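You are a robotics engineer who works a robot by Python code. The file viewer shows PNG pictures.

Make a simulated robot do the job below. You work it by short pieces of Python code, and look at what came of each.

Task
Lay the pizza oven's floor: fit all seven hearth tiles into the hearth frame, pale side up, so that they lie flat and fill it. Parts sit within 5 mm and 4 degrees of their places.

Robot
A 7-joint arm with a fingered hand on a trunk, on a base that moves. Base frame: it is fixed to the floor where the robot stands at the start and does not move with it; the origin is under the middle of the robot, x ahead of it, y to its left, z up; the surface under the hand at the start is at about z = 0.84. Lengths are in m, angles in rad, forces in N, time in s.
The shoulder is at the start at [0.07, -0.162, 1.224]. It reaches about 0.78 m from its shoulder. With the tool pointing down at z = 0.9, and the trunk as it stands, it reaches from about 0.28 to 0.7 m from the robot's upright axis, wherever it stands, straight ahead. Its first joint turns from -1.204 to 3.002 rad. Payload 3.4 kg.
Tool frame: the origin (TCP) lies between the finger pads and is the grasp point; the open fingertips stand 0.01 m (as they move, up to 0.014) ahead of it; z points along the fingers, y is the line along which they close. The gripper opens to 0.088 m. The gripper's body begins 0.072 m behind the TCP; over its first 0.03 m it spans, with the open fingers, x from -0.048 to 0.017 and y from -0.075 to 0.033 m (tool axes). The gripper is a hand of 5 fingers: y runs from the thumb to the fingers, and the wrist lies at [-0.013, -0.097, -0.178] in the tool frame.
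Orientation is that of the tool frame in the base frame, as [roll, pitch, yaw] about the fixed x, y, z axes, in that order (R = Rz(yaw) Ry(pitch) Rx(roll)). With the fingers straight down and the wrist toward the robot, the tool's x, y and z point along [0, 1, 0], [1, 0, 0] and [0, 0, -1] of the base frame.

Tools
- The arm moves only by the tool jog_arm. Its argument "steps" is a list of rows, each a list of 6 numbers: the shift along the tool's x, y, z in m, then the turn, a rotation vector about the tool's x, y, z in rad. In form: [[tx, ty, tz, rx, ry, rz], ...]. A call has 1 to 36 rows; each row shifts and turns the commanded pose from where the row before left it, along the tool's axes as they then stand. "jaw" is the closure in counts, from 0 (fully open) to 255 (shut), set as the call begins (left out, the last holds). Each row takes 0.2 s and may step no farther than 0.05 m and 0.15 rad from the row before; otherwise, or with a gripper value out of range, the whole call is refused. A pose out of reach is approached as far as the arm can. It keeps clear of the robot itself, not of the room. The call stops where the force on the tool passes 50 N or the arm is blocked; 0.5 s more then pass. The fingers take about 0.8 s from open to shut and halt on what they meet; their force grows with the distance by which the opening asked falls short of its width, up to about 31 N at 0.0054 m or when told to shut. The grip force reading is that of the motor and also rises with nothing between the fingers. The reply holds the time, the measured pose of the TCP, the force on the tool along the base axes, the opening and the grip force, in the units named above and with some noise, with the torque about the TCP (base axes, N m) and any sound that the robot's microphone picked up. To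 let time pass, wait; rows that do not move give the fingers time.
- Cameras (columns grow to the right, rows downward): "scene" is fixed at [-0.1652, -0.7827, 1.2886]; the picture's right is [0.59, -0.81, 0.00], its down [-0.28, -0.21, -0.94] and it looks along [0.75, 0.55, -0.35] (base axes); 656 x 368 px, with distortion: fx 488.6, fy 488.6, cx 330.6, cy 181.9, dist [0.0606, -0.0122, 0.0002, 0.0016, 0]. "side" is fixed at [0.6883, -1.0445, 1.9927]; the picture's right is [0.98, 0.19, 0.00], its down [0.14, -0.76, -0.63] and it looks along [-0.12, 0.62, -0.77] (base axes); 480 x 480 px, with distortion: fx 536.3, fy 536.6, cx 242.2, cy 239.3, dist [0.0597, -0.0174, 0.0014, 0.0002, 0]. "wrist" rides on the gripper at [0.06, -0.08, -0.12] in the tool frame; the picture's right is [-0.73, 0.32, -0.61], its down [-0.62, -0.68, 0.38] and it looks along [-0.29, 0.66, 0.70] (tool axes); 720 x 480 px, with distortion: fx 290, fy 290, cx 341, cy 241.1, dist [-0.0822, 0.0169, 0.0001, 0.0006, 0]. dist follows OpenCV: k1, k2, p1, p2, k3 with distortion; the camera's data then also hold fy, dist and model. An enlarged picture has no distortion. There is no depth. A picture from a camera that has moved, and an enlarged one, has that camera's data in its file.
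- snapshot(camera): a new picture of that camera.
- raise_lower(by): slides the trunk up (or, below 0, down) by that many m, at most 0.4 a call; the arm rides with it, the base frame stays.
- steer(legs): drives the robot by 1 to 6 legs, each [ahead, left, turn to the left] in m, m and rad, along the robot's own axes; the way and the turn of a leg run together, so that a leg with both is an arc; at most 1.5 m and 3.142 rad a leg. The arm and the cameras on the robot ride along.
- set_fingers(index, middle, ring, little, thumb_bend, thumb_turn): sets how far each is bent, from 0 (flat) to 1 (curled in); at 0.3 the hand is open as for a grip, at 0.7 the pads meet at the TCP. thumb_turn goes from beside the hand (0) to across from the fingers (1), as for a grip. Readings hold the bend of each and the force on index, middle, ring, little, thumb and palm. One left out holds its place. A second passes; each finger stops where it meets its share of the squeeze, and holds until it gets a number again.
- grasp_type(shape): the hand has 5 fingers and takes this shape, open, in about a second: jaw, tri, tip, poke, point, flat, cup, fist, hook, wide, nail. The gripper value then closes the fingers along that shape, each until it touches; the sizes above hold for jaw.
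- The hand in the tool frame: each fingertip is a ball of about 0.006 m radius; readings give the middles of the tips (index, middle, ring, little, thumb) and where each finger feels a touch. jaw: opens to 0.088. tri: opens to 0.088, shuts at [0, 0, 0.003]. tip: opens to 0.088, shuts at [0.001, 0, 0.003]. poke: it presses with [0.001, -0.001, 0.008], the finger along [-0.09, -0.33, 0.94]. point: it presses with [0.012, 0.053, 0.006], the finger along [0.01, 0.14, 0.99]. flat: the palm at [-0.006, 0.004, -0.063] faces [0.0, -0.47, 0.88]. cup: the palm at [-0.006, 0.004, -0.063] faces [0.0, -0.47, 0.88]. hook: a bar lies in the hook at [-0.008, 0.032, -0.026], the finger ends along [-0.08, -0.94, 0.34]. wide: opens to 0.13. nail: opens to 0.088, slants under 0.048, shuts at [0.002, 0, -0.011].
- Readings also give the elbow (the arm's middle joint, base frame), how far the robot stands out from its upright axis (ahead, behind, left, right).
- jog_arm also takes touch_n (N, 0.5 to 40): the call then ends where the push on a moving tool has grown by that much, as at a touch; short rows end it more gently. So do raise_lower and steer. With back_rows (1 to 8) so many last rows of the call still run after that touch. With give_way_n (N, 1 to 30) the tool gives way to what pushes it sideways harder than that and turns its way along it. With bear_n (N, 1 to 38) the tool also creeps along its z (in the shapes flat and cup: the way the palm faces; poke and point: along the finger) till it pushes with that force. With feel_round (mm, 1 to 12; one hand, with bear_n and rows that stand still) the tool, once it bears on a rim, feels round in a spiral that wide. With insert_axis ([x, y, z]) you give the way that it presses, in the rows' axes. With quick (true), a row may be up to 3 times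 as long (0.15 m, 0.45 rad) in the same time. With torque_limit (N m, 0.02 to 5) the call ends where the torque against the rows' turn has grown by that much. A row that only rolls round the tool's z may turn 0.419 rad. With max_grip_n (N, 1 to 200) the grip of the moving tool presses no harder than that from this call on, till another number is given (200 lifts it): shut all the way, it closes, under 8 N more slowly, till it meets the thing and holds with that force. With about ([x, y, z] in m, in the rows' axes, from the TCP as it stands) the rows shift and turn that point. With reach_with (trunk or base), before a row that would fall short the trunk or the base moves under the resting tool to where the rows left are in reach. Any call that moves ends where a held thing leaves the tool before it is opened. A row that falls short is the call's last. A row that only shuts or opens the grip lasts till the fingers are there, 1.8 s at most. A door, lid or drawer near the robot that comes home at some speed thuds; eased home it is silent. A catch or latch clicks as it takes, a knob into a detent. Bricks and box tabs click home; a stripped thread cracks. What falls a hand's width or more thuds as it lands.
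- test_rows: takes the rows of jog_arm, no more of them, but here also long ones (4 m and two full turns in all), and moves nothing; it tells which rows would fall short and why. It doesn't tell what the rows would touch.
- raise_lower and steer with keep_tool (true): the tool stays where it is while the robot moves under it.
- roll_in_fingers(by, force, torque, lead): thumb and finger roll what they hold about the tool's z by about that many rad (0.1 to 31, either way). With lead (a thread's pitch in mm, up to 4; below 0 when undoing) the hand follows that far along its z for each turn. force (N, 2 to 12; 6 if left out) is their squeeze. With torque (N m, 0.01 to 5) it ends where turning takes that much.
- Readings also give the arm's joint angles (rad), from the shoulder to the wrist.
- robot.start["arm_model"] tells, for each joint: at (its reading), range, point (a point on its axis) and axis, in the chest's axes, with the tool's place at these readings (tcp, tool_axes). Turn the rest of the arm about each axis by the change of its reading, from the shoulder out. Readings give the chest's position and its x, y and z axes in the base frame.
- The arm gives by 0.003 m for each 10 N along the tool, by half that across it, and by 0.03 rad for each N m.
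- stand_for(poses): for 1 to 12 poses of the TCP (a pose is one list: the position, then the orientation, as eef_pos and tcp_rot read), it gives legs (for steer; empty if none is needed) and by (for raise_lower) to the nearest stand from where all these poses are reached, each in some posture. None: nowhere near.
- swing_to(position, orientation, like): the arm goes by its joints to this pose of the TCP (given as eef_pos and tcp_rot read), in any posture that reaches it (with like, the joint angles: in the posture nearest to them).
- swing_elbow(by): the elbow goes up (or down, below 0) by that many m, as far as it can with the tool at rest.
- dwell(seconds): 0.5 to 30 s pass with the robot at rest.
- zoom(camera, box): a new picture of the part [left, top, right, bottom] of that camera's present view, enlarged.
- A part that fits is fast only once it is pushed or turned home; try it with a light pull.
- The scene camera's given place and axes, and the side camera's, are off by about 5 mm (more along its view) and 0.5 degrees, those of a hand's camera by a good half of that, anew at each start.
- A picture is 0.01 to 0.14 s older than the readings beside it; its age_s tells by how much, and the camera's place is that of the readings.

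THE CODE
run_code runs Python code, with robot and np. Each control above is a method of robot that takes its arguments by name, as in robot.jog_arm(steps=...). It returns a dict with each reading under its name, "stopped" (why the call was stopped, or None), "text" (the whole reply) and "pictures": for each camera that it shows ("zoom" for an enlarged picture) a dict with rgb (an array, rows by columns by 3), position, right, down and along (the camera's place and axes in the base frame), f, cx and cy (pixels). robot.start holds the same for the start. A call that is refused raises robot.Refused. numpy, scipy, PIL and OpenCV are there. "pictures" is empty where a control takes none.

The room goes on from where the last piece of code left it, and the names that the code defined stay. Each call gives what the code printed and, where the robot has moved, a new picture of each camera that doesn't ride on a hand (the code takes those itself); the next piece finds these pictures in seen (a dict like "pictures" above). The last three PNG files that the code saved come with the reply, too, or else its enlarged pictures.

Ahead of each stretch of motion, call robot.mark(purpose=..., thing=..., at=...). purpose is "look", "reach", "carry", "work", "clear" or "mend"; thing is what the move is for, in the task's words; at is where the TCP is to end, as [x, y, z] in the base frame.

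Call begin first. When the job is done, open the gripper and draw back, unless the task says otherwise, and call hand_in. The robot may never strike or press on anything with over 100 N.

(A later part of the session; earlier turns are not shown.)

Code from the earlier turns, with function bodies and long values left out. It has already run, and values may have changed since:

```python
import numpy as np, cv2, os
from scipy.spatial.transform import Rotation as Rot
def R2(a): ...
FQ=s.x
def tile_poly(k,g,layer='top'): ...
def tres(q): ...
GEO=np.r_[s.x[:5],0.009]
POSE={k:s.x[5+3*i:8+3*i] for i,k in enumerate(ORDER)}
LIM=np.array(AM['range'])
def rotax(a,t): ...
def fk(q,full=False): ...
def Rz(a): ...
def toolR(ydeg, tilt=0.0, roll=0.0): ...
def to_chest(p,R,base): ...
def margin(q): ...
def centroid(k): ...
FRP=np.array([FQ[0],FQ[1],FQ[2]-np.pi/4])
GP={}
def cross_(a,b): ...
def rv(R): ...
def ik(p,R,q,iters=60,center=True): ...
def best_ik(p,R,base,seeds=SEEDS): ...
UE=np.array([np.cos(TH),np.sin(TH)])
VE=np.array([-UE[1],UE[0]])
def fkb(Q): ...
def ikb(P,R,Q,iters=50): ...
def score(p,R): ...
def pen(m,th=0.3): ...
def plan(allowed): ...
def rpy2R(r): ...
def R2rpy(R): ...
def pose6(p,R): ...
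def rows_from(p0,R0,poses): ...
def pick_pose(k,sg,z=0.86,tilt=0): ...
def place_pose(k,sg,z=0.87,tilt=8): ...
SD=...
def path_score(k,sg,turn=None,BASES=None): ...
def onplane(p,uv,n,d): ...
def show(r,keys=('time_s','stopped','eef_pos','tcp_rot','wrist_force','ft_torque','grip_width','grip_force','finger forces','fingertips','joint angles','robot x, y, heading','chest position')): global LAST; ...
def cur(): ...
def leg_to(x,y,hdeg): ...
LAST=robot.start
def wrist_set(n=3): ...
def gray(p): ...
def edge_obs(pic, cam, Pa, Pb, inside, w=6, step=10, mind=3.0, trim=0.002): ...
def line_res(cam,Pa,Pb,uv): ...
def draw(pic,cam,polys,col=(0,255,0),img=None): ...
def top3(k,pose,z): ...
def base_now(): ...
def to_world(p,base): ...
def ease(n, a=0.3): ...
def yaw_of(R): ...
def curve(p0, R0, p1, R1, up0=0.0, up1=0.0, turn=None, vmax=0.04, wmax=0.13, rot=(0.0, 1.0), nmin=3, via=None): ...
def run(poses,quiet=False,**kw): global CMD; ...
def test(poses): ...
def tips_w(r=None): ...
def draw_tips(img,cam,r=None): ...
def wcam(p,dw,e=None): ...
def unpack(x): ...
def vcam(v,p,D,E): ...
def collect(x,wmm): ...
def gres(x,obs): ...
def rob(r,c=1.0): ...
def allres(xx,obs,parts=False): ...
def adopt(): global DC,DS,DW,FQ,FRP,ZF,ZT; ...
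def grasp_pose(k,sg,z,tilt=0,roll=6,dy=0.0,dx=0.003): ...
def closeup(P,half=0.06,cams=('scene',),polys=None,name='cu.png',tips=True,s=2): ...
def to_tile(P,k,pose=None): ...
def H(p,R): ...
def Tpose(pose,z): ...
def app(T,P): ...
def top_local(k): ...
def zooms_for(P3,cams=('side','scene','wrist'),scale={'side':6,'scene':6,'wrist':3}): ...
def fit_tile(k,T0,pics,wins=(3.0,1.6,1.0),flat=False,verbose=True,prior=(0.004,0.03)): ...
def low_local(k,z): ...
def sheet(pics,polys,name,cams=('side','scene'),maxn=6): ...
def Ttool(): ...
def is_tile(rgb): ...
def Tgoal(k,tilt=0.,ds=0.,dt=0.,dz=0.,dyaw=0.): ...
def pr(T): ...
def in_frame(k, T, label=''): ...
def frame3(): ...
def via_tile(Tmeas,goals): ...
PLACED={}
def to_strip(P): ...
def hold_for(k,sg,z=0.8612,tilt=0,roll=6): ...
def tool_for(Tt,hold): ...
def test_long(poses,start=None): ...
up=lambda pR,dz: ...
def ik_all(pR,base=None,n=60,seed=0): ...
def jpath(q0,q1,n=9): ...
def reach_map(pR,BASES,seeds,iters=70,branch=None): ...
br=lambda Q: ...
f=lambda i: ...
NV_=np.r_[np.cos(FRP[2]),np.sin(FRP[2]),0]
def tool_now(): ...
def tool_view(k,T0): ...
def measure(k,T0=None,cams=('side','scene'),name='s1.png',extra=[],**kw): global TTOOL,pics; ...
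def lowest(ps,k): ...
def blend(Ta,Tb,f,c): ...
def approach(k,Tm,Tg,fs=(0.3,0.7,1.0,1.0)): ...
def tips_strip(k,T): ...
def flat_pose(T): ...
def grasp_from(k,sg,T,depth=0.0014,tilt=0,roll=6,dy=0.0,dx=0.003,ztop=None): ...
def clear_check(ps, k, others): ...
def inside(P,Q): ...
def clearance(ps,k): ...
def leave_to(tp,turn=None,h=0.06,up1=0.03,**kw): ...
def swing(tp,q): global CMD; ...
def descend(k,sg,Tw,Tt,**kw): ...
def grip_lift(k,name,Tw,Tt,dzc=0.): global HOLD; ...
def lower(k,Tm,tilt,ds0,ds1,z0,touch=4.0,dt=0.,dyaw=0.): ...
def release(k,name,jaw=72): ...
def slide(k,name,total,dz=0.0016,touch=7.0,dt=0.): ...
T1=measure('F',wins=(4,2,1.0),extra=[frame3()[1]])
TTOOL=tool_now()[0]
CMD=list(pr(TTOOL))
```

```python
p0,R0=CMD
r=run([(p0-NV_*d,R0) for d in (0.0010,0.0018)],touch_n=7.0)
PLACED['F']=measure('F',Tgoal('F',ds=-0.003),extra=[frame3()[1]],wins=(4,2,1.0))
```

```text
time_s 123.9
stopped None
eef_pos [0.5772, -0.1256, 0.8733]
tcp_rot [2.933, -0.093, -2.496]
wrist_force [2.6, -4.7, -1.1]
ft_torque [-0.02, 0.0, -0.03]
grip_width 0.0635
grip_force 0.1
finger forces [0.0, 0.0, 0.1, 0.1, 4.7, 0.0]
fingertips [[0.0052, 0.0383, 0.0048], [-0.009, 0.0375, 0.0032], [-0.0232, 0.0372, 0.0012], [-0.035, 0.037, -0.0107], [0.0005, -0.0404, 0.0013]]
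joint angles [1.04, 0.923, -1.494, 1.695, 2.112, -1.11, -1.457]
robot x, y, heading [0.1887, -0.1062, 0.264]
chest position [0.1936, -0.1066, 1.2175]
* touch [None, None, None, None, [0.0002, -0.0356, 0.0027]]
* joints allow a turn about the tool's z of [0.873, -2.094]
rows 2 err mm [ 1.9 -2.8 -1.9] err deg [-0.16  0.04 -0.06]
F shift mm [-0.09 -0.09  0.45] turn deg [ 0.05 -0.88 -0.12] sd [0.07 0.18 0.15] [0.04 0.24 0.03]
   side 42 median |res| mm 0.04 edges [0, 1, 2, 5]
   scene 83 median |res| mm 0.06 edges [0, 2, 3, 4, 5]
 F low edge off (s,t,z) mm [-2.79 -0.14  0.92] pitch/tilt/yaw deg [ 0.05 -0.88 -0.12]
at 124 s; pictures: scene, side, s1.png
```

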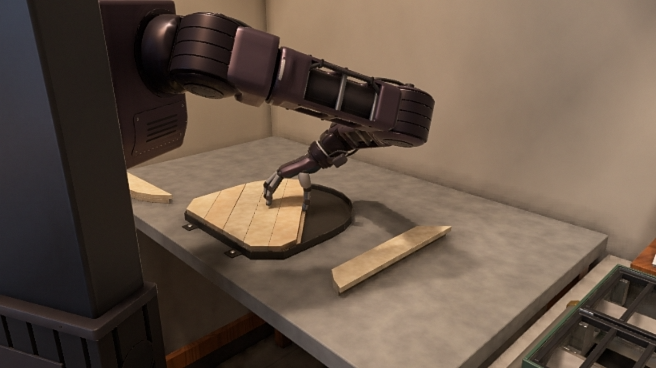

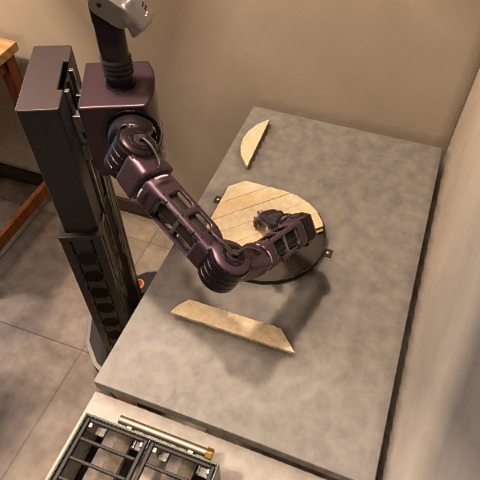

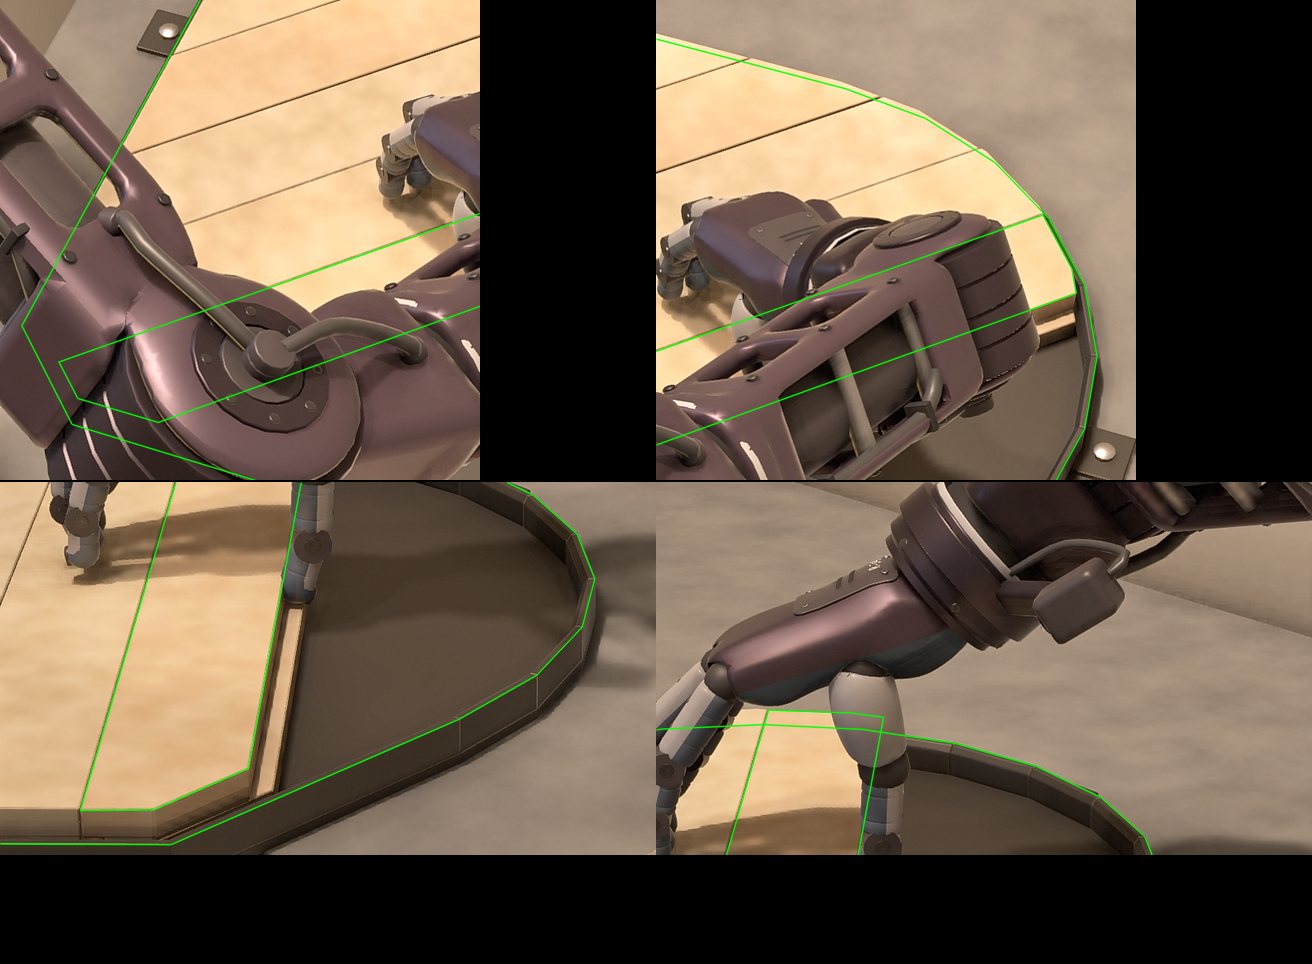

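```python
print(LAST['text'] if 'text' in LAST else LAST.keys())
print(LIM, UE, VE, SD)
for k in 'EA': print(k,POSE[k],GP[k],tile_poly(k,GEO).round(4),tile_poly(k,GEO,'low').round(4))
print(GEO, FRP, FQ)
```

```text
time_s: 123.9
eef_pos: [0.5772, -0.1256, 0.8733]
tcp_rot: [2.933, -0.093, -2.496]
wrist_force: [2.6, -4.7, -1.1]
ft_torque: [-0.02, 0.0, -0.03]
grip_width: 0.0635
grip_force: 0.1
shape: jaw
bend: [0.41, 0.41, 0.41, 0.43, 0.41, 0.99]
finger forces: [0.0, 0.0, 0.1, 0.1, 4.7, 0.0]
fingertips: [[0.0052, 0.0383, 0.0048], [-0.009, 0.0375, 0.0032], [-0.0232, 0.0372, 0.0012], [-0.035, 0.037, -0.0107], [0.0005, -0.0404, 0.0013]]
touch: [-, -, -, -, [0.0002, -0.0356, 0.0027]]
joint angles: [1.04, 0.923, -1.494, 1.695, 2.112, -1.11, -1.457]
elbow: [0.5364, -0.4174, 1.1115]
joints allow a turn about the tool's z of: [0.873, -2.094]
trunk travel left (down, up): [-0.704, 0.236]
robot x, y, heading: [0.1887, -0.1062, 0.264]
stands out: [0.494, 0.261, 0.261, 0.46]
chest position: [0.1936, -0.1066, 1.2175]
chest axes: [[0.9656, 0.2602, -0.001], [-0.2602, 0.9656, 0.0028], [0.0016, -0.0024, 1.0]]
[[-1.1519  2.9671]
 [-0.4014  2.5656]
 [-2.5656  2.5656]
 [ 0.0349  2.5133]
 [-2.8623  2.8623]
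 [-1.4137  1.4137]
 [-3.002   3.002 ]] [ 0.9853 -0.1707] [0.1707 0.9853] [[ 1.   0.8 -1.6  1.5  0.3 -0.4  1.2]
 [ 1.   0.8 -1.6  1.5 -2.3  0.6 -1.2]
 [ 1.   0.8 -1.6  1.5  2.3  0.6 -1.2]
 [ 1.3  0.6 -2.   1.3 -0.8  1.   1.2]
 [ 1.3  0.6 -2.   1.3  2.2 -1.  -1.7]]
E [ 0.5271 -0.477   1.4015] [ 0.0807 -0.0043] [[ 0.0561  0.1479]
 [ 0.0797  0.1381]
 [ 0.1054  0.1185]
 [ 0.1054 -0.1202]
 [ 0.0561 -0.1695]] [[ 0.0632  0.145 ]
 [ 0.0797  0.1381]
 [ 0.1125  0.113 ]
 [ 0.1125 -0.1131]
 [ 0.0632 -0.1624]]
A [0.6066 0.2495 3.0006] [ 0.1329 -0.    ] [[ 0.1064  0.1177]
 [ 0.1128  0.1128]
 [ 0.1381  0.0797]
 [ 0.1541  0.0413]
 [ 0.1595  0.    ]
 [ 0.1541 -0.0413]
 [ 0.1381 -0.0797]
 [ 0.1128 -0.1128]
 [ 0.1064 -0.1192]] [[ 0.1135  0.1119]
 [ 0.1381  0.0797]
 [ 0.1541  0.0413]
 [ 0.1595  0.    ]
 [ 0.1541 -0.0413]
 [ 0.1381 -0.0797]
 [ 0.1135 -0.1119]]
[ 0.1595  0.0398 -0.1959  0.0503  0.001   0.0071] [ 0.5826 -0.0987 -0.9591] [ 0.5826 -0.0987 -0.1737  0.1607  0.1606  0.0403  0.0043  0.8449  0.8574]
at 124 s; pictures: none, as the robot has not moved
```

```python
def track(Q,poses,B,iters=12):
    Rb=Rot.from_euler('z',B[:,2:3]).as_matrix(); worst=np.full(len(B),9.); Qs=[]; ms=[]
    for p,R in poses:
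        Q,err,pts=ikb(np.einsum('nji,nj->ni',Rb,p-B[:,[0,1,3]]),Rb.transpose(0,2,1)@R,Q,iters)
        m=np.minimum(Q-LIM[:,0],LIM[:,1]-Q); m[:,3]=np.minimum(m[:,3],Q[:,3]-0.3)
        s=np.where(err<2e-3,m.min(1),-err); ms.append(s); Qs.append(Q)
    return np.array(ms).T,np.array(Qs).transpose(1,0,2)
def lin(a,b,turn,n=8,h=0.05):
    rest=rv(a[1].T@Rz(-np.radians(turn))@b[1])
    return [(a[0]+(b[0]-a[0])*f+[0,0,h*(0<f<1)],Rz(np.radians(turn*f))@a[1]@cv2.Rodrigues(rest*f)[0]) for f in np.linspace(0,1,n+1)[1:]]
def PP_(k,sg,tilt=0):
    hold=hold_for(k,sg,tilt=tilt); return grasp_pose(k,sg,0.8612,tilt),tool_for(Tgoal(k,12,ds=-0.002),hold)
qn=np.array(LAST['joint angles'])
pkE,plE=PP_('E',1); pkA,plA=PP_('A',-1)
import itertools,time
B=np.array([(x,y,np.radians(h),z) for x in (0.07,0.11,0.15,0.19) for y in (-0.2,-0.1,0,0.1,0.2) for h in (-45,-30,-15,0,15,30) for z in (1.15,1.22,1.3,1.38)])
t0=time.time()
# pick E from all branches, then follow the carry
seeds=np.array([qn,[1.0,0.8,-1.6,1.5,0.3,-0.4,1.2],[1.3,0.6,-2,1.3,-0.8,1.0,1.2],[1.,0.8,-1.6,1.5,-2.3,0.6,-1.2],[1.3,0.5,-2,1.4,1.0,-1.1,2.3]])
BB=np.repeat(B,len(seeds),0); Q=np.tile(seeds,(len(B),1))
m0,Qp=track(Q,[pkE],BB,50); m1,Qs=track(Qp[:,0],lin(pkE,plE,-135.3,10),BB)
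w=np.minimum(m0[:,0],m1.min(1)); print(time.time()-t0)
for i in np.argsort(-w)[:25]: print(BB[i,[0,1]],np.degrees(BB[i,2]).round(),BB[i,3],w[i].round(2),Qp[i,0].round(2),Qs[i,-1].round(2))
```

```text
6.615966081619263
[ 0.15 -0.1 ] -15.0 1.15 0.26 [ 1.49  0.93 -1.85  1.5   2.25 -1.08 -1.34] [ 1.84  0.01 -2.21  1.68  1.38 -1.16  2.47]
[ 0.11 -0.1 ] -15.0 1.15 0.25 [ 1.5   0.8  -1.87  1.29  2.32 -1.14 -1.41] [ 1.78 -0.02 -2.19  1.47  1.42 -1.16  2.3 ]
[ 0.19 -0.1 ] -15.0 1.15 0.25 [ 1.47  1.06 -1.82  1.68  2.17 -1.05 -1.28] [ 1.88  0.02 -2.23  1.86  1.34 -1.17  2.63]
[ 0.11 -0.1 ] -15.0 1.22 0.24 [ 1.3   0.73 -1.79  1.14  2.28 -1.1  -1.52] [ 1.56 -0.02 -2.15  1.36  1.23 -1.18  2.31]
[ 0.07 -0.1 ] 0.0 1.15 0.23 [ 1.45  1.07 -1.81  1.27  2.32 -1.16 -1.44] [ 1.78  0.28 -2.22  1.51  1.38 -1.18  2.3 ]
[ 0.07 -0.2 ] 30.0 1.38 0.23 [ 0.58  1.17 -1.65  1.02 -0.14  0.71  1.03] [ 1.03  0.59 -1.83  1.17  0.87 -1.14  2.5 ]
[ 0.11 -0.2 ] 0.0 1.15 0.23 [ 1.35  1.11 -1.67  1.72  2.06 -0.95 -1.02] [ 1.82  0.   -2.25  1.5   1.51 -1.19  2.5 ]
[ 0.07 -0.2 ] 30.0 1.38 0.22 [ 0.59  1.17 -1.67  1.02 -0.12  0.71  1.02] [ 1.02  0.59 -1.83  1.17  0.87 -1.14  2.5 ]
[ 0.15 -0.1 ] -15.0 1.22 0.22 [ 1.28  0.87 -1.77  1.37  2.2  -1.03 -1.45] [ 1.61  0.01 -2.2   1.57  1.19 -1.19  2.49]
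[ 0.11 -0.1 ] 15.0 1.38 0.22 [ 0.77  1.02 -1.86  0.79 -0.19  0.93  0.96] [ 1.03  0.58 -1.88  1.34  0.74 -1.14  2.47]
[ 0.07 -0.1 ] 0.0 1.22 0.22 [ 1.21  0.99 -1.68  1.12  2.3  -1.12 -1.56] [ 1.56  0.28 -2.14  1.4   1.21 -1.18  2.32]
[ 0.07 -0.2 ] 0.0 1.22 0.22 [ 1.19  0.92 -1.63  1.39  2.11 -0.94 -1.23] [ 1.54 -0.02 -2.17  1.16  1.35 -1.2   2.33]
[ 0.07 -0.2 ] 0.0 1.15 0.21 [ 1.4   1.   -1.71  1.52  2.14 -1.   -1.11] [ 1.76 -0.02 -2.23  1.28  1.54 -1.2   2.32]
[ 0.11 -0.1 ] 0.0 1.15 0.21 [ 1.4   1.21 -1.74  1.48  2.24 -1.12 -1.37] [ 1.83  0.31 -2.26  1.71  1.34 -1.19  2.46]
[ 0.11 -0.1 ] 15.0 1.38 0.21 [ 0.76  1.02 -1.83  0.79 -0.22  0.93  0.97] [ 1.03  0.58 -1.88  1.34  0.74 -1.14  2.47]
[ 0.07 -0.1 ] -15.0 1.22 0.21 [ 1.3   0.56 -1.79  0.83  2.35 -1.21 -1.62] [ 1.49 -0.09 -2.09  1.09  1.26 -1.17  2.11]
[ 0.11 -0.1 ] -15.0 1.3 0.2 [ 1.1   0.58 -1.69  0.83  2.26 -1.12 -1.71] [ 1.27 -0.03 -2.02  1.13  0.98 -1.19  2.22]
[ 0.07 -0.2 ] 30.0 1.38 0.2 [ 0.68  1.17 -1.82  1.02 -0.01  0.7   0.96] [ 1.    0.6  -1.78  1.17  0.84 -1.15  2.48]
[ 0.15 -0.2 ] 0.0 1.15 0.2 [ 1.29  1.22 -1.63  1.89  1.98 -0.92 -0.94] [ 1.87  0.01 -2.27  1.68  1.49 -1.18  2.66]
[ 0.07 -0.1 ] 0.0 1.3 0.2 [ 1.    0.82 -1.54  0.8   2.3  -1.13 -1.75] [ 1.27  0.26 -1.96  1.18  0.98 -1.18  2.23]
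[ 0.11 -0.1 ] 30.0 1.15 0.2 [ 1.08  1.92 -1.73  1.59 -0.6   1.    1.44] [-0.92  2.28  0.3   2.09  1.22 -1.06  2.72]
[ 0.11 -0.1 ] 30.0 1.15 0.2 [ 0.42  1.92 -1.36  1.59 -0.2   0.9   1.15] [-0.92  2.28  0.3   2.09  1.22 -1.06  2.71]
[ 0.07 -0.1 ] -15.0 1.15 0.19 [ 1.48  0.64 -1.87  1.03  2.39 -1.22 -1.5 ] [ 1.71 -0.08 -2.15  1.22  1.46 -1.17  2.12]
[ 0.11 -0.2 ] 0.0 1.22 0.19 [ 1.15  1.04 -1.62  1.59  2.03 -0.87 -1.14] [ 1.6   0.   -2.22  1.39  1.33 -1.2   2.52]
[ 0.07 -0.2 ] 0.0 1.3 0.18 [ 0.99  0.79 -1.55  1.13  2.13 -0.91 -1.42] [ 1.25 -0.06 -2.01  0.89  1.1  -1.19  2.23]
at 124 s; pictures: none, as the robot has not moved
```

```python
def search(k,sg,turn,B,seeds,n=20,top=12,tilt=0):
    pk,pl=PP_(k,sg,tilt)
    BB=np.repeat(B,len(seeds),0); Q=np.tile(np.array(seeds,float),(len(B),1))
    m0,Qp=track(Q,[pk],BB,50); ok=m0[:,0]>0.08; BB=BB[ok]; m0=m0[ok]; Qp=Qp[ok]
    if not ok.any(): print('no pick'); return
    m1,Qs=track(Qp[:,0],lin(pk,pl,turn,n),BB,8); Qa=np.concatenate([Qp,Qs],1); st=np.abs(np.diff(Qa,axis=1)).max((1,2))
    w=np.where(st<0.55,np.minimum(m0[:,0],m1.min(1)),-1); print(k,sg,turn,ok.sum())
    seen_=set(); c=0
    for i in np.argsort(-w):
        key=tuple(BB[i].round(2))
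        if key in seen_: continue
        seen_.add(key); c+=1
        print('  ',BB[i,[0,1]],np.degrees(BB[i,2]).round(),BB[i,3],w[i].round(2),st[i].round(2),Qp[i,0].round(2),Qs[i,-1].round(2))
        if c>=top: break
    return BB,w,Qa
B=np.array([(x,y,np.radians(h),z) for x in (0.07,0.13,0.19) for y in (-0.2,-0.1,0,0.1,0.2) for h in (-30,-15,0,15,30,45,60) for z in (1.15,1.25,1.35,1.43)])
rg=np.random.default_rng(1)
seeds=np.array([qn,[1.0,0.8,-1.6,1.5,0.3,-0.4,1.2],[1.3,0.6,-2,1.3,-0.8,1.0,1.2],[1.,0.8,-1.6,1.5,-2.3,0.6,-1.2],[1.3,0.5,-2,1.4,1.0,-1.1,2.3],[1.,0.8,-1.6,1.5,0.5,-1.2,-2.5],[1.,0.8,-1.6,1.5,-0.8,1.2,-2.5]])
t0=time.time(); S={}
S['E+']=search('E',1,-135.3,B,seeds); S['E-']=search('E',-1,-135.3,B,seeds); print(time.time()-t0)
S['A-']=search('A',-1,133.1,B,seeds); S['A+']=search('A',1,133.1,B,seeds); print(time.time()-t0)
```

```text
E 1 -135.3 838
   [ 0.07 -0.1 ] 45.0 1.15 0.26 0.24 [ 1.01  2.04 -1.94  1.36 -0.25  1.07  1.14] [-0.51  2.07 -0.23  2.03  1.21 -0.96  2.61]
   [0.13 0.  ] 30.0 1.15 0.21 0.33 [ 0.48  1.87 -1.6   1.22 -0.07  1.2   0.89] [-0.47  1.9  -0.11  2.19  1.03 -1.15  2.47]
   [ 0.13 -0.1 ] -15.0 1.15 0.2 0.3 [ 1.5   0.86 -1.86  1.4   2.29 -1.11 -1.38] [ 1.79  0.   -2.18  1.58  1.38 -1.18  2.38]
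   [ 0.07 -0.1 ] -15.0 1.15 0.19 0.3 [ 1.48  0.64 -1.87  1.03  2.39 -1.22 -1.5 ] [ 1.71 -0.08 -2.16  1.22  1.46 -1.17  2.12]
   [ 0.07 -0.2 ] 30.0 1.43 0.19 0.47 [ 0.43  0.95 -1.44  0.64 -0.22  0.87  0.99] [ 0.79  0.47 -1.49  0.88  0.67 -1.09  2.31]
   [ 0.07 -0.1 ] 30.0 1.35 0.19 0.41 [ 0.56  1.22 -1.79  0.74  0.07  1.03  0.85] [ 1.07  0.91 -1.88  1.45  0.82 -1.09  2.5 ]
   [ 0.07 -0.1 ] -15.0 1.25 0.19 0.41 [ 1.23  0.49 -1.75  0.7   2.34 -1.22 -1.7 ] [ 1.39 -0.1  -2.04  1.01  1.17 -1.16  2.08]
   [0.13 0.  ] 15.0 1.15 0.18 0.25 [-0.91  2.14 -0.6   1.26 -2.67 -1.21 -2.52] [-0.97  2.31  0.38  2.07 -1.99  1.01 -0.6 ]
   [ 0.13 -0.2 ] 0.0 1.43 0.18 0.54 [ 0.87  0.59 -1.94  0.78 -0.41  0.73  1.17] [ 0.85 -0.18 -1.83  0.5   0.74 -1.02  2.19]
   [ 0.07 -0.2 ] 45.0 1.15 0.17 0.25 [ 1.14  2.07 -1.84  1.72 -0.57  0.83  1.56] [-0.87  2.29  0.17  1.94  1.39 -0.99  2.73]
   [ 0.07 -0.1 ] 0.0 1.15 0.17 0.27 [ 1.45  1.07 -1.81  1.27  2.32 -1.16 -1.44] [ 1.76  0.29 -2.19  1.51  1.36 -1.2   2.3 ]
   [ 0.07 -0.2 ] 0.0 1.15 0.17 0.27 [ 1.4   1.   -1.71  1.52  2.14 -1.   -1.11] [ 1.75 -0.01 -2.21  1.28  1.52 -1.22  2.32]
E -1 -135.3 1374
   [ 0.19 -0.2 ] 60.0 1.43 0.35 0.32 [ 0.3   1.15 -1.92  1.62 -2.34  0.88  0.74] [ 0.29  1.02 -1.46  0.81 -0.07  1.02  0.63]
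   [ 0.19 -0.2 ] 60.0 1.35 0.3 0.19 [ 0.36  1.4  -1.92  1.97 -2.41  1.01  0.76] [ 0.45  1.34 -1.61  1.29 -0.04  0.85  0.68]
   [ 0.19 -0.1 ] 60.0 1.35 0.25 0.2 [-0.05  1.44 -1.76  1.81 -2.61  0.74  0.85] [ 0.13  1.38 -1.51  1.16  0.12  1.04  0.42]
   [ 0.19 -0.2 ] 45.0 1.43 0.23 0.33 [ 0.59  1.05 -2.05  1.63 -2.31  1.07  0.56] [ 0.62  0.83 -1.68  0.74 -0.28  1.04  0.78]
   [ 0.19 -0.1 ] 45.0 1.43 0.21 0.39 [ 0.34  1.18 -1.92  1.52 -2.43  0.87  0.5 ] [ 0.46  0.91 -1.61  0.61 -0.22  1.21  0.6 ]
   [ 0.19 -0.1 ] 60.0 1.25 0.21 0.24 [ 0.29  1.78 -2.08  2.14 -2.66  0.79  0.77] [ 0.32  1.72 -1.62  1.54  0.07  0.99  0.5 ]
   [ 0.19 -0.1 ] 60.0 1.43 0.16 0.41 [-0.06  1.19 -1.73  1.46 -2.48  0.66  0.74] [ 0.06  1.   -1.34  0.57 -0.02  1.26  0.46]
   [ 0.19 -0.1 ] 45.0 1.35 0.14 0.19 [ 0.41  1.44 -1.91  1.87 -2.48  1.01  0.48] [ 0.62  1.25 -1.7   1.18 -0.29  1.01  0.75]
   [ 0.19 -0.2 ] 30.0 1.43 0.13 0.48 [ 0.86  0.83 -2.25  1.58  0.9  -1.16 -2.68] [ 0.74  0.48 -1.62  0.43  2.57 -1.21 -2.26]
   [ 0.13 -0.2 ] 60.0 1.35 0.13 0.22 [ 0.44  1.45 -1.9   1.82 -2.24  0.94  0.5 ] [ 0.55  1.22 -1.68  0.92 -0.04  1.11  0.73]
   [0.19 0.  ] 45.0 1.35 0.12 0.23 [ 0.15  1.48 -1.87  1.64 -2.58  0.68  0.51] [ 0.36  1.28 -1.57  0.94 -0.2   1.23  0.52]
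   [ 0.19 -0.1 ] 45.0 1.25 0.11 0.21 [-0.01  1.77 -1.43  2.21  0.68 -1.05 -2.69] [-0.27  1.51 -0.54  1.55  2.58 -1.03 -2.07]
10.463732481002808
A -1 133.1 584
   [ 0.13 -0.2 ] 60.0 1.15 0.03 0.44 [ 1.75  0.04 -2.36  1.28  1.47 -1.3   2.5 ] [ 1.7   1.8  -2.14  1.36  2.51 -1.38 -1.85]
   [ 0.19 -0.2 ] 60.0 1.15 -0.01 0.46 [ 1.78 -0.09 -2.38  1.32  1.56 -1.32  2.61] [ 1.66  1.97 -2.07  1.68  2.4  -1.26 -1.72]
   [ 0.13 -0.1 ] 45.0 1.15 -0.03 0.47 [ 1.84 -0.09 -2.35  1.6   1.4  -1.27  2.68] [ 1.63  1.56 -2.15  1.2   2.57 -1.41 -2.02]
   [ 0.19 -0.1 ] 60.0 1.43 -0.04 0.5 [ 0.3  -0.24 -0.29  0.86  2.3   1.22 -1.27] [-0.1   0.86 -0.24  0.33  2.12 -1.41 -2.54]
   [ 0.13 -0.1 ] 60.0 1.15 -0.04 0.48 [ 1.88  0.23 -2.42  1.82  1.32 -1.31  2.83] [ 1.32  1.86 -2.    1.17  2.68 -1.41 -2.17]
   [ 0.07 -0.2 ] 60.0 1.15 -0.05 0.43 [ 1.71  0.15 -2.32  1.19  1.39 -1.27  2.36] [ 1.64  1.54 -2.28  0.9   2.77 -1.41 -2.07]
   [ 0.19 -0.1 ] 45.0 1.15 -0.06 0.48 [ 1.87 -0.23 -2.33  1.64  1.48 -1.29  2.8 ] [ 1.6   1.76 -2.06  1.55  2.45 -1.38 -1.88]
   [0.19 0.  ] 30.0 1.43 -0.06 0.45 [ 0.19 -0.24 -0.9   0.95 -0.68 -1.25  1.85] [ 0.66  0.81 -1.99  0.33 -0.1   1.3   0.47]
   [0.19 0.  ] 45.0 1.43 -0.06 0.4 [ 0.02 -0.22 -0.46  1.18  2.26  1.2  -1.44] [ 0.1   0.92 -0.58  0.37  2.15 -1.38 -2.56]
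   [ 0.13 -0.1 ] 60.0 1.43 -0.07 0.5 [ 0.37 -0.17 -0.19  0.81  2.34  1.13 -1.36] [-0.03  0.92 -0.28  0.33  2.14 -1.37 -2.45]
   [ 0.07 -0.1 ] 45.0 1.35 -0.08 0.47 [ 1.13 -0.04 -2.15  0.87 -2.28  1.17 -0.76] [ 0.89  0.96 -2.48  0.39 -2.75 -1.33 -2.61]
   [0.13 0.  ] 45.0 1.43 -0.09 0.38 [ 0.12 -0.17 -0.37  1.13  2.35  1.14 -1.52] [ 0.14  0.96 -0.53  0.44  2.09 -1.37 -2.46]
A 1 133.1 631
   [0.19 0.1 ] 60.0 1.43 0.44 0.36 [ 0.67  0.75 -1.66  1.29  1.93 -0.79 -1.79] [ 0.    1.22 -1.99  1.15 -0.5  -0.41 -1.92]
   [0.19 0.2 ] 60.0 1.35 0.36 0.36 [ 0.44  1.17 -1.43  1.84  1.67 -0.8  -1.59] [-0.15  1.3  -2.2   1.07 -1.03 -0.59 -1.23]
   [0.19 0.  ] 60.0 1.43 0.3 0.35 [ 0.79  0.47 -1.66  0.89  2.06 -0.94 -1.88] [ 0.4   1.27 -2.17  1.44  0.02 -0.55 -2.48]
   [0.19 0.1 ] 60.0 1.35 0.24 0.43 [ 0.7   0.94 -1.53  1.66  1.74 -0.89 -1.51] [ 0.34  1.5  -2.31  1.5  -0.51 -0.5  -2.01]
   [0.19 0.2 ] 15.0 1.43 0.22 0.4 [ 0.87  0.15 -1.98  1.   -1.26  1.07  1.16] [ 0.87  0.99 -2.21  0.92 -2.33  0.25 -0.85]
   [0.07 0.  ] 60.0 1.35 0.2 0.31 [ 1.1   0.59 -2.02  0.8  -0.65  1.13  1.02] [ 0.79  1.51 -2.27  1.3  -2.36  0.29 -0.3 ]
   [0.07 0.1 ] 45.0 1.35 0.18 0.33 [ 1.13  0.55 -2.04  1.02 -0.82  1.08  1.06] [ 0.88  1.4  -2.23  1.09 -1.93  0.26 -0.99]
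   [0.19 0.2 ] 0.0 1.43 0.17 0.44 [ 0.83 -0.19 -2.07  0.65 -1.22  1.22  0.97] [ 0.98  0.7  -2.23  0.78 -2.01  0.33 -1.3 ]
   [0.13 0.  ] 45.0 1.35 0.17 0.31 [ 1.12  0.26 -2.03  0.82 -0.78  1.09  1.18] [ 1.03  1.45 -2.22  1.6  -2.52  0.67 -0.39]
   [0.13 0.1 ] 45.0 1.35 0.17 0.28 [ 1.12  0.6  -2.01  1.3  -0.98  0.93  1.29] [ 0.85  1.51 -2.23  1.39 -2.6   0.35 -0.34]
   [0.13 0.2 ] 15.0 1.35 0.17 0.33 [ 1.16  0.21 -2.12  1.16 -1.03  1.11  1.15] [ 1.11  1.1  -2.16  1.03 -1.95  0.43 -1.39]
   [0.13 0.1 ] 30.0 1.35 0.17 0.28 [ 1.14  0.24 -2.06  1.05 -0.93  1.07  1.21] [ 1.09  1.33 -2.19  1.4  -2.38  0.56 -0.77]
18.299227952957153
at 124 s; pictures: none, as the robot has not moved
```

```python
pkE,plE=PP_('E',-1); pkA,plA=PP_('A',1)
B=np.array([(x,y,np.radians(h),z) for x in (0.10,0.14,0.17,0.19) for y in (-0.2,-0.15,-0.1,-0.05,0,0.05,0.1) for h in (40,50,60,70,80,90) for z in (1.28,1.33,1.38,1.43)])
m0,Qp=track(np.tile([0.1,1.4,-1.8,1.8,-2.5,0.8,0.8],(len(B),1)),[pkE],B,50)
m1,Q1=track(Qp[:,0],lin(pkE,plE,-135.3,20),B,8)
m2,Q2=track(Q1[:,-1],lin(plE,pkA,46.9,12),B,8)
m3,Q3=track(Q2[:,-1],lin(pkA,plA,133.1,20),B,8)
wE=np.minimum(m0[:,0],m1.min(1)); wA=np.minimum(m2.min(1),m3.min(1)); st=np.abs(np.diff(np.concatenate([Qp,Q1,Q2,Q3],1),axis=1)).max((1,2))
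w=np.minimum(wE,wA)
for i in np.argsort(-w)[:14]: print(B[i,[0,1]],np.degrees(B[i,2]).round(),B[i,3],wE[i].round(2),m2[i].min().round(2),m3[i].min().round(2),st[i].round(2),Qp[i,0].round(2),Q1[i,-1].round(2),Q2[i,-1].round(2),Q3[i,-1].round(2))
print()
for i in np.argsort(-wE)[:8]: print(B[i,[0,1]],np.degrees(B[i,2]).round(),B[i,3],wE[i].round(2),Qp[i,0].round(2),Q1[i,-1].round(2))
print()
for i in np.argsort(-wA)[:8]: print(B[i,[0,1]],np.degrees(B[i,2]).round(),B[i,3],wA[i].round(2),Q2[i,-1].round(2),Q3[i,-1].round(2))
```

```text
[ 0.17 -0.05] 50.0 1.38 0.13 0.22 0.17 0.59 [ 0.04  1.39 -1.71  1.58 -2.47  0.72  0.49] [ 0.3   1.15 -1.49  0.74 -0.16  1.27  0.54] [ 0.95  0.12 -1.72  0.52 -1.02  1.18  1.19] [ 0.88  1.37 -2.21  1.69 -2.7   0.76 -0.03]
[ 0.19 -0.15] 70.0 1.33 0.21 0.19 0.12 0.49 [-0.22  1.46 -1.66  1.92 -2.65  0.72  1.05] [ 0.04  1.48 -1.58  1.29  0.42  1.02  0.27] [ 0.95  0.41 -1.38  0.7  -1.19  1.22  1.42] [ 0.89  1.61 -2.28  1.98 -2.7   0.87  0.22]
[ 0.17 -0.15] 70.0 1.33 0.28 0.15 0.11 0.55 [-0.17  1.49 -1.69  1.88 -2.58  0.67  0.97] [ 0.05  1.45 -1.56  1.19  0.38  1.08  0.33] [ 0.97  0.39 -1.4   0.57 -1.14  1.26  1.32] [ 0.93  1.62 -2.27  1.92 -2.63  0.82  0.13]
[ 0.17 -0.1 ] 60.0 1.33 0.27 0.2 0.11 0.44 [-0.06  1.52 -1.71  1.84 -2.55  0.71  0.76] [ 0.12  1.42 -1.44  1.14  0.07  1.09  0.48] [ 0.98  0.36 -1.49  0.79 -1.19  1.22  1.41] [ 0.99  1.59 -2.26  1.9  -2.64  0.85 -0.03]
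[ 0.14 -0.1 ] 60.0 1.33 0.14 0.13 0.11 0.52 [-0.01  1.55 -1.72  1.76 -2.42  0.67  0.6 ] [ 0.15  1.36 -1.41  0.95  0.01  1.22  0.55] [ 1.01  0.32 -1.53  0.59 -1.1   1.28  1.27] [ 1.04  1.59 -2.26  1.8  -2.54  0.79 -0.16]
[ 0.17 -0.05] 60.0 1.33 0.19 0.23 0.11 0.37 [-0.26  1.5  -1.66  1.71 -2.67  0.56  0.87] [-0.05  1.4  -1.4   1.01  0.15  1.22  0.37] [ 0.87  0.55 -1.38  1.12 -1.33  1.19  1.55] [ 0.9   1.65 -2.29  1.85 -2.76  0.72  0.03]
[ 0.19 -0.05] 50.0 1.38 0.21 0.28 0.1 0.52 [-0.    1.38 -1.7   1.63 -2.55  0.74  0.59] [ 0.23  1.21 -1.43  0.9  -0.17  1.17  0.54] [ 0.93  0.16 -1.67  0.67 -1.11  1.14  1.29] [ 0.85  1.37 -2.22  1.75 -2.76  0.8   0.04]
[ 0.19 -0.1 ] 60.0 1.38 0.3 0.12 0.1 0.67 [-0.11  1.35 -1.68  1.69 -2.57  0.72  0.8 ] [ 0.05  1.27 -1.4   1.    0.07  1.09  0.45] [ 0.92  0.16 -1.57  0.42 -1.07  1.2   1.2 ] [ 0.78  1.4  -2.22  1.79 -2.76  0.81  0.22]
[ 0.19 -0.1 ] 60.0 1.33 0.23 0.23 0.1 0.42 [-0.11  1.5  -1.7   1.88 -2.63  0.75  0.85] [ 0.1   1.46 -1.47  1.25  0.12  1.02  0.43] [ 0.96  0.37 -1.47  0.88 -1.24  1.19  1.49] [ 0.96  1.59 -2.27  1.97 -2.71  0.89  0.05]
[ 0.17 -0.05] 50.0 1.33 0.12 0.23 0.1 0.39 [ 0.04  1.55 -1.71  1.78 -2.51  0.75  0.51] [ 0.24  1.36 -1.37  1.06 -0.22  1.17  0.63] [ 1.    0.3  -1.6   0.92 -1.2   1.19  1.45] [ 1.06  1.55 -2.26  1.87 -2.63  0.85 -0.21]
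[ 0.19 -0.1 ] 50.0 1.33 0.18 0.16 0.09 0.59 [ 0.12  1.52 -1.7   1.93 -2.52  0.94  0.57] [ 0.31  1.38 -1.39  1.28 -0.28  0.99  0.74] [ 1.02  0.04 -1.61  0.53 -1.13  1.26  1.32] [ 1.12  1.45 -2.28  1.97 -2.62  1.01 -0.11]
[ 0.14 -0.1 ] 70.0 1.33 0.09 0.17 0.1 0.4 [-0.33  1.48 -1.64  1.69 -2.61  0.46  0.96] [-0.14  1.36 -1.46  0.86  0.39  1.33  0.34] [ 0.87  0.61 -1.3   0.88 -1.23  1.24  1.39] [ 0.88  1.67 -2.32  1.78 -2.67  0.63  0.11]
[ 0.19 -0.05] 50.0 1.33 0.21 0.25 0.09 0.37 [ 0.    1.54 -1.71  1.82 -2.59  0.77  0.61] [ 0.19  1.4  -1.37  1.18 -0.19  1.09  0.6 ] [ 0.97  0.31 -1.57  1.   -1.26  1.17  1.53] [ 1.03  1.55 -2.26  1.93 -2.7   0.89 -0.13]
[0.17 0.  ] 50.0 1.33 0.08 0.25 0.1 0.41 [-0.07  1.54 -1.72  1.64 -2.57  0.58  0.57] [ 0.14  1.34 -1.36  0.9  -0.15  1.3   0.5 ] [ 0.92  0.49 -1.53  1.21 -1.32  1.16  1.55] [ 0.99  1.62 -2.26  1.8  -2.71  0.72 -0.2 ]

[ 0.19 -0.2 ] 70.0 1.38 0.41 [-0.01  1.32 -1.72  1.81 -2.45  0.81  0.91] [ 0.07  1.3  -1.44  1.12  0.26  0.96  0.44]
[ 0.17 -0.2 ] 70.0 1.33 0.37 [-0.    1.5  -1.7   1.96 -2.44  0.81  0.86] [ 0.18  1.45 -1.55  1.26  0.27  0.97  0.47]
[ 0.17 -0.2 ] 70.0 1.38 0.36 [ 0.01  1.35 -1.72  1.77 -2.39  0.77  0.83] [ 0.09  1.27 -1.44  1.    0.22  1.04  0.49]
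[ 0.19 -0.15] 60.0 1.38 0.35 [ 0.06  1.35 -1.73  1.78 -2.48  0.86  0.76] [ 0.18  1.26 -1.43  1.09 -0.01  0.98  0.56]
[ 0.19 -0.2 ] 70.0 1.33 0.35 [-0.03  1.47 -1.7   2.01 -2.5   0.85  0.95] [ 0.19  1.48 -1.59  1.36  0.31  0.9   0.41]
[ 0.19 -0.15] 60.0 1.33 0.34 [ 0.04  1.5  -1.71  1.98 -2.52  0.9   0.78] [ 0.22  1.44 -1.45  1.33  0.    0.91  0.59]
[ 0.19 -0.2 ] 70.0 1.43 0.34 [ 0.02  1.17 -1.75  1.58 -2.38  0.74  0.85] [ 0.01  1.07 -1.3   0.77  0.12  1.07  0.51]
[ 0.19 -0.2 ] 60.0 1.43 0.34 [ 0.22  1.16 -1.81  1.62 -2.35  0.9   0.7 ] [ 0.27  1.02 -1.4   0.81 -0.12  1.03  0.65]

[0.17 0.  ] 40.0 1.38 0.2 [ 1.    0.09 -1.92  0.69 -0.95  1.11  1.21] [ 0.95  1.32 -2.21  1.63 -2.67  0.73 -0.23]
[ 0.17 -0.05] 50.0 1.38 0.17 [ 0.95  0.12 -1.72  0.52 -1.02  1.18  1.19] [ 0.88  1.37 -2.21  1.69 -2.7   0.76 -0.03]
[0.14 0.  ] 40.0 1.33 0.13 [ 1.15  0.18 -1.99  0.87 -0.86  1.12  1.26] [ 1.16  1.45 -2.24  1.7  -2.5   0.79 -0.5 ]
[ 0.14 -0.05] 60.0 1.33 0.13 [ 0.92  0.55 -1.45  1.   -1.23  1.21  1.43] [ 0.95  1.65 -2.28  1.75 -2.63  0.66 -0.11]
[0.19 0.  ] 40.0 1.38 0.13 [ 0.97  0.11 -1.85  0.8  -1.06  1.08  1.31] [ 0.92  1.33 -2.21  1.69 -2.74  0.77 -0.15]
[ 0.19 -0.15] 70.0 1.33 0.12 [ 0.95  0.41 -1.38  0.7  -1.19  1.22  1.42] [ 0.89  1.61 -2.28  1.98 -2.7   0.87  0.22]
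[ 0.14 -0.05] 50.0 1.33 0.12 [ 1.05  0.27 -1.69  0.76 -1.06  1.22  1.31] [ 1.1   1.53 -2.25  1.76 -2.53  0.8  -0.33]
[ 0.17 -0.15] 70.0 1.33 0.11 [ 0.97  0.39 -1.4   0.57 -1.14  1.26  1.32] [ 0.93  1.62 -2.27  1.92 -2.63  0.82  0.13]
at 124 s; pictures: none, as the robot has not moved
```

```python
bx,by,bh,bz=base_now()
B=np.array([(x,y,np.radians(h),z) for (x,y,h) in [(bx,by,15.1),(bx,by,25),(bx,by,35),(bx,by,45),(bx,-0.17,15),(bx,-0.17,25),(bx,-0.17,35),(bx,-0.03,15),(bx,-0.03,30)] for z in (1.22,1.28,1.33,1.38,1.43)])
here=tuple(CMD)
m0,Qp=track(np.tile(qn,(len(B),1)),[up(here,0.05)],B,40)
m1,Q1=track(Qp[:,0],lin(up(here,0.05),pkE,135.3,20),B,10)
m2,Q2=track(Q1[:,-1],lin(pkE,plE,-135.3,20),B,10)
for i in range(len(B)): print(B[i,[0,1]].round(2),np.degrees(B[i,2]).round(),B[i,3],m0[i].round(2),m1[i].min().round(2),m1[i,-1].round(2),m2[i].min().round(2),m2[i,-1].round(2),Q1[i,-1].round(2),Q2[i,-1].round(2))
```

```text
[ 0.19 -0.11] 15.0 1.22 [0.36] -0.13 -0.06 -0.12 0.3 [ 1.75  1.22 -2.57  2.26  0.93 -1.41 -3.  ] [ 1.38  0.9  -1.99  1.44  2.51 -1.11 -1.83]
[ 0.19 -0.11] 15.0 1.28 [0.4] -0.04 0.0 -0.04 0.3 [ 1.45  1.11 -2.5   2.08  0.86 -1.41 -2.93] [ 1.2   0.81 -1.93  1.26  2.5  -1.11 -1.95]
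[ 0.19 -0.11] 15.0 1.33 [0.41] 0.0 0.11 0.0 0.27 [ 1.27  1.01 -2.44  1.91  0.83 -1.31 -2.89] [ 1.06  0.71 -1.86  1.04  2.5  -1.14 -2.05]
[ 0.19 -0.11] 15.0 1.38 [0.41] 0.09 0.13 0.07 0.18 [ 1.11  0.9  -2.4   1.71  0.82 -1.21 -2.87] [ 0.92  0.55 -1.79  0.72  2.5  -1.23 -2.19]
[ 0.19 -0.11] 15.0 1.43 [0.38] 0.12 0.12 -0.02 -0.02 [ 0.96  0.79 -2.36  1.48  0.84 -1.1  -2.88] [ 0.78  0.25 -1.73  0.07  2.55 -1.41 -2.44]
[ 0.19 -0.11] 25.0 1.22 [0.38] -0.18 -0.08 -0.18 0.35 [ 1.3   1.58 -2.14  2.3   0.83 -1.41 -3.  ] [ 1.37  1.14 -2.01  1.55  2.51 -1.07 -1.86]
[ 0.19 -0.11] 25.0 1.28 [0.44] -0.07 0.0 -0.07 0.34 [ 1.31  1.38 -2.39  2.12  0.77 -1.41 -2.94] [ 1.15  1.05 -1.91  1.37  2.53 -1.05 -1.98]
[ 0.19 -0.11] 25.0 1.33 [0.46] -0.0 0.13 -0.01 0.33 [ 1.14  1.23 -2.36  1.95  0.76 -1.28 -2.85] [ 0.98  0.94 -1.81  1.17  2.53 -1.07 -2.08]
[ 0.19 -0.11] 25.0 1.38 [0.47] 0.1 0.19 0.11 0.27 [ 0.98  1.09 -2.32  1.76  0.76 -1.17 -2.81] [ 0.83  0.8  -1.71  0.9   2.53 -1.14 -2.2 ]
[ 0.19 -0.11] 25.0 1.43 [0.44] 0.18 0.2 -0.1 -0.1 [ 0.84  0.95 -2.28  1.53  0.79 -1.05 -2.8 ] [ 0.71  0.46 -1.59  0.2   2.53 -1.41 -2.44]
[ 0.19 -0.11] 35.0 1.22 [0.44] -0.18 0.2 -0.04 -0.04 [-0.43  1.84 -0.8   2.32  0.8  -1.21 -2.79] [-1.15  1.93  0.31  1.63  2.86 -0.93 -2.2 ]
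[ 0.19 -0.11] 35.0 1.28 [0.51] -0.08 0.09 -0.07 0.26 [ 0.68  1.57 -1.87  2.14  0.72 -1.33 -2.9 ] [ 1.07  1.27 -1.9   1.45  2.61 -0.99 -2.07]
[ 0.19 -0.11] 35.0 1.33 [0.54] 0.0 0.21 0.01 0.24 [ 0.89  1.4  -2.21  1.97  0.7  -1.2  -2.79] [ 0.84  1.15 -1.74  1.26  2.62 -1.01 -2.17]
[ 0.19 -0.11] 35.0 1.38 [0.54] 0.13 0.28 0.16 0.27 [ 0.79  1.23 -2.22  1.77  0.72 -1.08 -2.72] [ 0.66  1.   -1.58  1.    2.59 -1.08 -2.25]
[ 0.19 -0.11] 35.0 1.43 [0.5] 0.19 0.3 0.17 0.17 [ 0.67  1.08 -2.19  1.55  0.76 -0.97 -2.7 ] [ 0.56  0.76 -1.44  0.58  2.55 -1.24 -2.38]
[ 0.19 -0.11] 45.0 1.22 [0.42] -0.01 0.2 0.11 0.19 [-0.51  1.92 -1.05  2.31  0.66 -0.95 -2.51] [ 0.03  1.62 -0.86  1.66  2.67 -0.99 -2.07]
[ 0.19 -0.11] 45.0 1.28 [0.36] -0.0 0.35 0.2 0.26 [-0.44  1.67 -1.03  2.13  0.67 -1.06 -2.63] [-0.38  1.27 -0.22  1.49  2.27 -1.16 -1.91]
[ 0.19 -0.11] 45.0 1.33 [0.34] 0.06 0.33 0.08 0.17 [ 0.2   1.5  -1.65  1.96  0.65 -1.07 -2.68] [ 0.45  1.31 -1.41  1.3   2.69 -0.99 -2.26]
[ 0.19 -0.11] 45.0 1.38 [0.4] 0.14 0.38 0.19 0.19 [ 0.42  1.34 -1.95  1.77  0.67 -0.98 -2.62] [ 0.36  1.14 -1.33  1.05  2.68 -1.06 -2.33]
[ 0.19 -0.11] 45.0 1.43 [0.48] 0.2 0.41 0.2 0.2 [ 0.42  1.16 -2.04  1.54  0.72 -0.87 -2.59] [ 0.31  0.91 -1.18  0.66  2.57 -1.21 -2.41]
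[ 0.19 -0.17] 15.0 1.22 [0.42] -0.06 -0.04 -0.06 0.37 [ 1.71  0.91 -2.57  2.27  1.1  -1.41 -2.75] [ 1.35  0.76 -1.93  1.43  2.47 -1.05 -1.71]
[ 0.19 -0.17] 15.0 1.28 [0.45] -0.01 0.0 -0.01 0.36 [ 1.47  0.86 -2.53  2.1   1.   -1.41 -2.74] [ 1.19  0.68 -1.88  1.24  2.46 -1.05 -1.83]
[ 0.19 -0.17] 15.0 1.33 [0.45] 0.02 0.07 0.02 0.32 [ 1.29  0.8  -2.47  1.93  0.96 -1.35 -2.74] [ 1.06  0.58 -1.83  1.03  2.46 -1.09 -1.94]
[ 0.19 -0.17] 15.0 1.38 [0.44] 0.07 0.14 0.07 0.23 [ 1.14  0.73 -2.41  1.73  0.93 -1.27 -2.76] [ 0.93  0.43 -1.77  0.7   2.47 -1.18 -2.1 ]
[ 0.19 -0.17] 15.0 1.43 [0.41] 0.14 0.19 -0.02 -0.02 [ 0.99  0.64 -2.37  1.5   0.93 -1.18 -2.81] [ 0.8   0.13 -1.71  0.04  2.51 -1.41 -2.36]
[ 0.19 -0.17] 25.0 1.22 [0.45] -0.13 -0.07 -0.13 0.38 [ 1.71  1.23 -2.57  2.35  1.   -1.41 -2.78] [ 1.33  1.01 -1.94  1.55  2.48 -0.99 -1.73]
[ 0.19 -0.17] 25.0 1.28 [0.49] -0.05 -0.01 -0.04 0.38 [ 1.41  1.11 -2.51  2.16  0.92 -1.41 -2.72] [ 1.14  0.92 -1.86  1.38  2.48 -0.98 -1.85]
[ 0.19 -0.17] 25.0 1.33 [0.51] 0.0 0.07 -0.0 0.38 [ 1.2   1.03 -2.41  1.99  0.88 -1.34 -2.7 ] [ 0.99  0.82 -1.78  1.18  2.49 -1.01 -1.95]
[ 0.19 -0.17] 25.0 1.38 [0.51] 0.08 0.17 0.07 0.33 [ 1.05  0.92 -2.36  1.79  0.87 -1.25 -2.7 ] [ 0.86  0.69 -1.7   0.91  2.49 -1.08 -2.08]
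[ 0.19 -0.17] 25.0 1.43 [0.48] 0.16 0.26 -0.0 -0.0 [ 0.9   0.81 -2.31  1.56  0.88 -1.14 -2.73] [ 0.74  0.4  -1.59  0.3   2.49 -1.3  -2.32]
[ 0.19 -0.17] 35.0 1.22 [0.5] -0.18 -0.08 -0.17 0.35 [ 1.18  1.58 -2.09  2.4   0.88 -1.41 -2.87] [ 1.32  1.26 -1.97  1.64  2.51 -0.94 -1.78]
[ 0.19 -0.17] 35.0 1.28 [0.56] -0.07 -0.01 -0.07 0.32 [ 1.23  1.38 -2.37  2.2   0.82 -1.41 -2.73] [ 1.07  1.15 -1.85  1.47  2.54 -0.92 -1.91]
[ 0.19 -0.17] 35.0 1.33 [0.59] -0.01 0.11 -0.01 0.31 [ 1.06  1.23 -2.33  2.03  0.81 -1.3  -2.66] [ 0.89  1.04 -1.72  1.29  2.55 -0.94 -2.01]
[ 0.19 -0.17] 35.0 1.38 [0.58] 0.11 0.22 0.1 0.32 [ 0.91  1.09 -2.28  1.83  0.81 -1.19 -2.63] [ 0.73  0.9  -1.59  1.04  2.54 -1.01 -2.12]
[ 0.19 -0.17] 35.0 1.43 [0.55] 0.21 0.33 0.2 0.26 [ 0.78  0.96 -2.24  1.6   0.84 -1.08 -2.64] [ 0.62  0.69 -1.47  0.64  2.52 -1.15 -2.26]
[ 0.19 -0.03] 15.0 1.22 [0.26] -0.19 -0.13 -0.18 0.19 [ 1.52  1.57 -2.28  2.15  0.8  -1.41 -3.  ] [ 1.41  1.02 -2.08  1.38  2.54 -1.23 -2.  ]
[ 0.19 -0.03] 15.0 1.28 [0.31] -0.08 -0.05 -0.07 0.2 [ 1.54  1.33 -2.57  1.99  0.76 -1.29 -3.  ] [ 1.21  0.92 -1.99  1.19  2.55 -1.22 -2.11]
[ 0.19 -0.03] 15.0 1.33 [0.33] -0.02 -0.01 -0.02 0.16 [ 1.31  1.18 -2.52  1.82  0.75 -1.16 -3.  ] [ 1.05  0.81 -1.91  0.97  2.55 -1.25 -2.22]
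[ 0.19 -0.03] 15.0 1.38 [0.34] -0.0 0.0 -0.0 0.05 [ 1.09  1.06 -2.42  1.63  0.75 -1.06 -3.  ] [ 0.89  0.63 -1.81  0.59  2.55 -1.36 -2.36]
[ 0.19 -0.03] 15.0 1.43 [0.31] 0.03 0.03 -0.04 -0.04 [ 0.94  0.91 -2.4   1.39  0.8  -0.94 -2.98] [ 0.75  0.36 -1.77  0.03  2.6  -1.41 -2.56]
[ 0.19 -0.03] 30.0 1.22 [0.3] -0.18 0.28 -0.04 -0.04 [-0.74  2.03 -0.74  2.18  0.71 -0.87 -2.72] [-1.15  1.93  0.26  1.51  2.86 -1.08 -2.31]
[ 0.19 -0.03] 30.0 1.28 [0.38] -0.09 -0.01 -0.1 0.24 [ 0.16  1.64 -1.38  2.01  0.69 -1.14 -3.  ] [ 1.1   1.26 -1.97  1.32  2.62 -1.14 -2.21]
[ 0.19 -0.03] 30.0 1.33 [0.42] -0.02 0.02 -0.02 0.22 [ 0.79  1.48 -2.1   1.84  0.66 -1.08 -2.98] [ 0.87  1.14 -1.8   1.12  2.64 -1.16 -2.3 ]
[ 0.19 -0.03] 30.0 1.38 [0.42] 0.06 0.13 0.05 0.17 [ 0.79  1.29 -2.24  1.65  0.68 -0.95 -2.87] [ 0.68  0.97 -1.63  0.83  2.61 -1.25 -2.39]
[ 0.19 -0.03] 30.0 1.43 [0.38] 0.14 0.18 -0.04 -0.04 [ 0.67  1.12 -2.24  1.42  0.73 -0.83 -2.82] [ 0.59  0.59 -1.5   0.09  2.56 -1.41 -2.61]
at 124 s; pictures: none, as the robot has not moved
```

```python
def virt(poses,base1):
    # poses wanted at the stand base1, as the same arm poses at the present stand
    b0=base_now(); out=[]
    for p,R in poses:
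        pc,Rc=to_chest(p,R,base1); out.append((to_world(pc,b0),Rz(b0[2])@Rc))
    return out
def ride(pR,base1):
    pc,Rc=to_chest(*pR,base_now()); return to_world(pc,base1),Rz(base1[2])@Rc
off=(CMD[0]+NV_*0.010+[0,0,0.025],CMD[1])
for dh in (0,10,20,30):
  for z in (1.36,1.38,1.40,1.42):
    b1=(bx,by,bh+np.radians(dh),z); st=ride(off,b1)
    path=lin(st,up(pkE,0.045),135.3-dh,9,0)+[pkE,up(pkE,0.02)]+lin(up(pkE,0.03),up(plE,0.02),-135.3,9,0.03)+[plE,(plE[0]-NV_*0.018,plE[1])]
    print(dh,z,end=' '); test_long([off]+virt(path,b1))
```

```text
0 1.36 every row is in reach
0 1.38 every row is in reach
0 1.4 every row is in reach
0 1.42 would fall short: row 22 (row 22: joint 6 at its end (1 is at the shoulder); short by 0.012 m and 0.0 rad; another posture of the arm reaches the last pose; with reach_with the robot looks for a place from which the rows are in reach)
10 1.36 every row is in reach
10 1.38 every row is in reach
10 1.4 every row is in reach
10 1.42 every row is in reach
20 1.36 every row is in reach
20 1.38 every row is in reach
20 1.4 every row is in reach
20 1.42 every row is in reach
30 1.36 every row is in reach
30 1.38 every row is in reach
30 1.4 every row is in reach
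30 1.42 every row is in reach
at 124 s; pictures: scene, side
```

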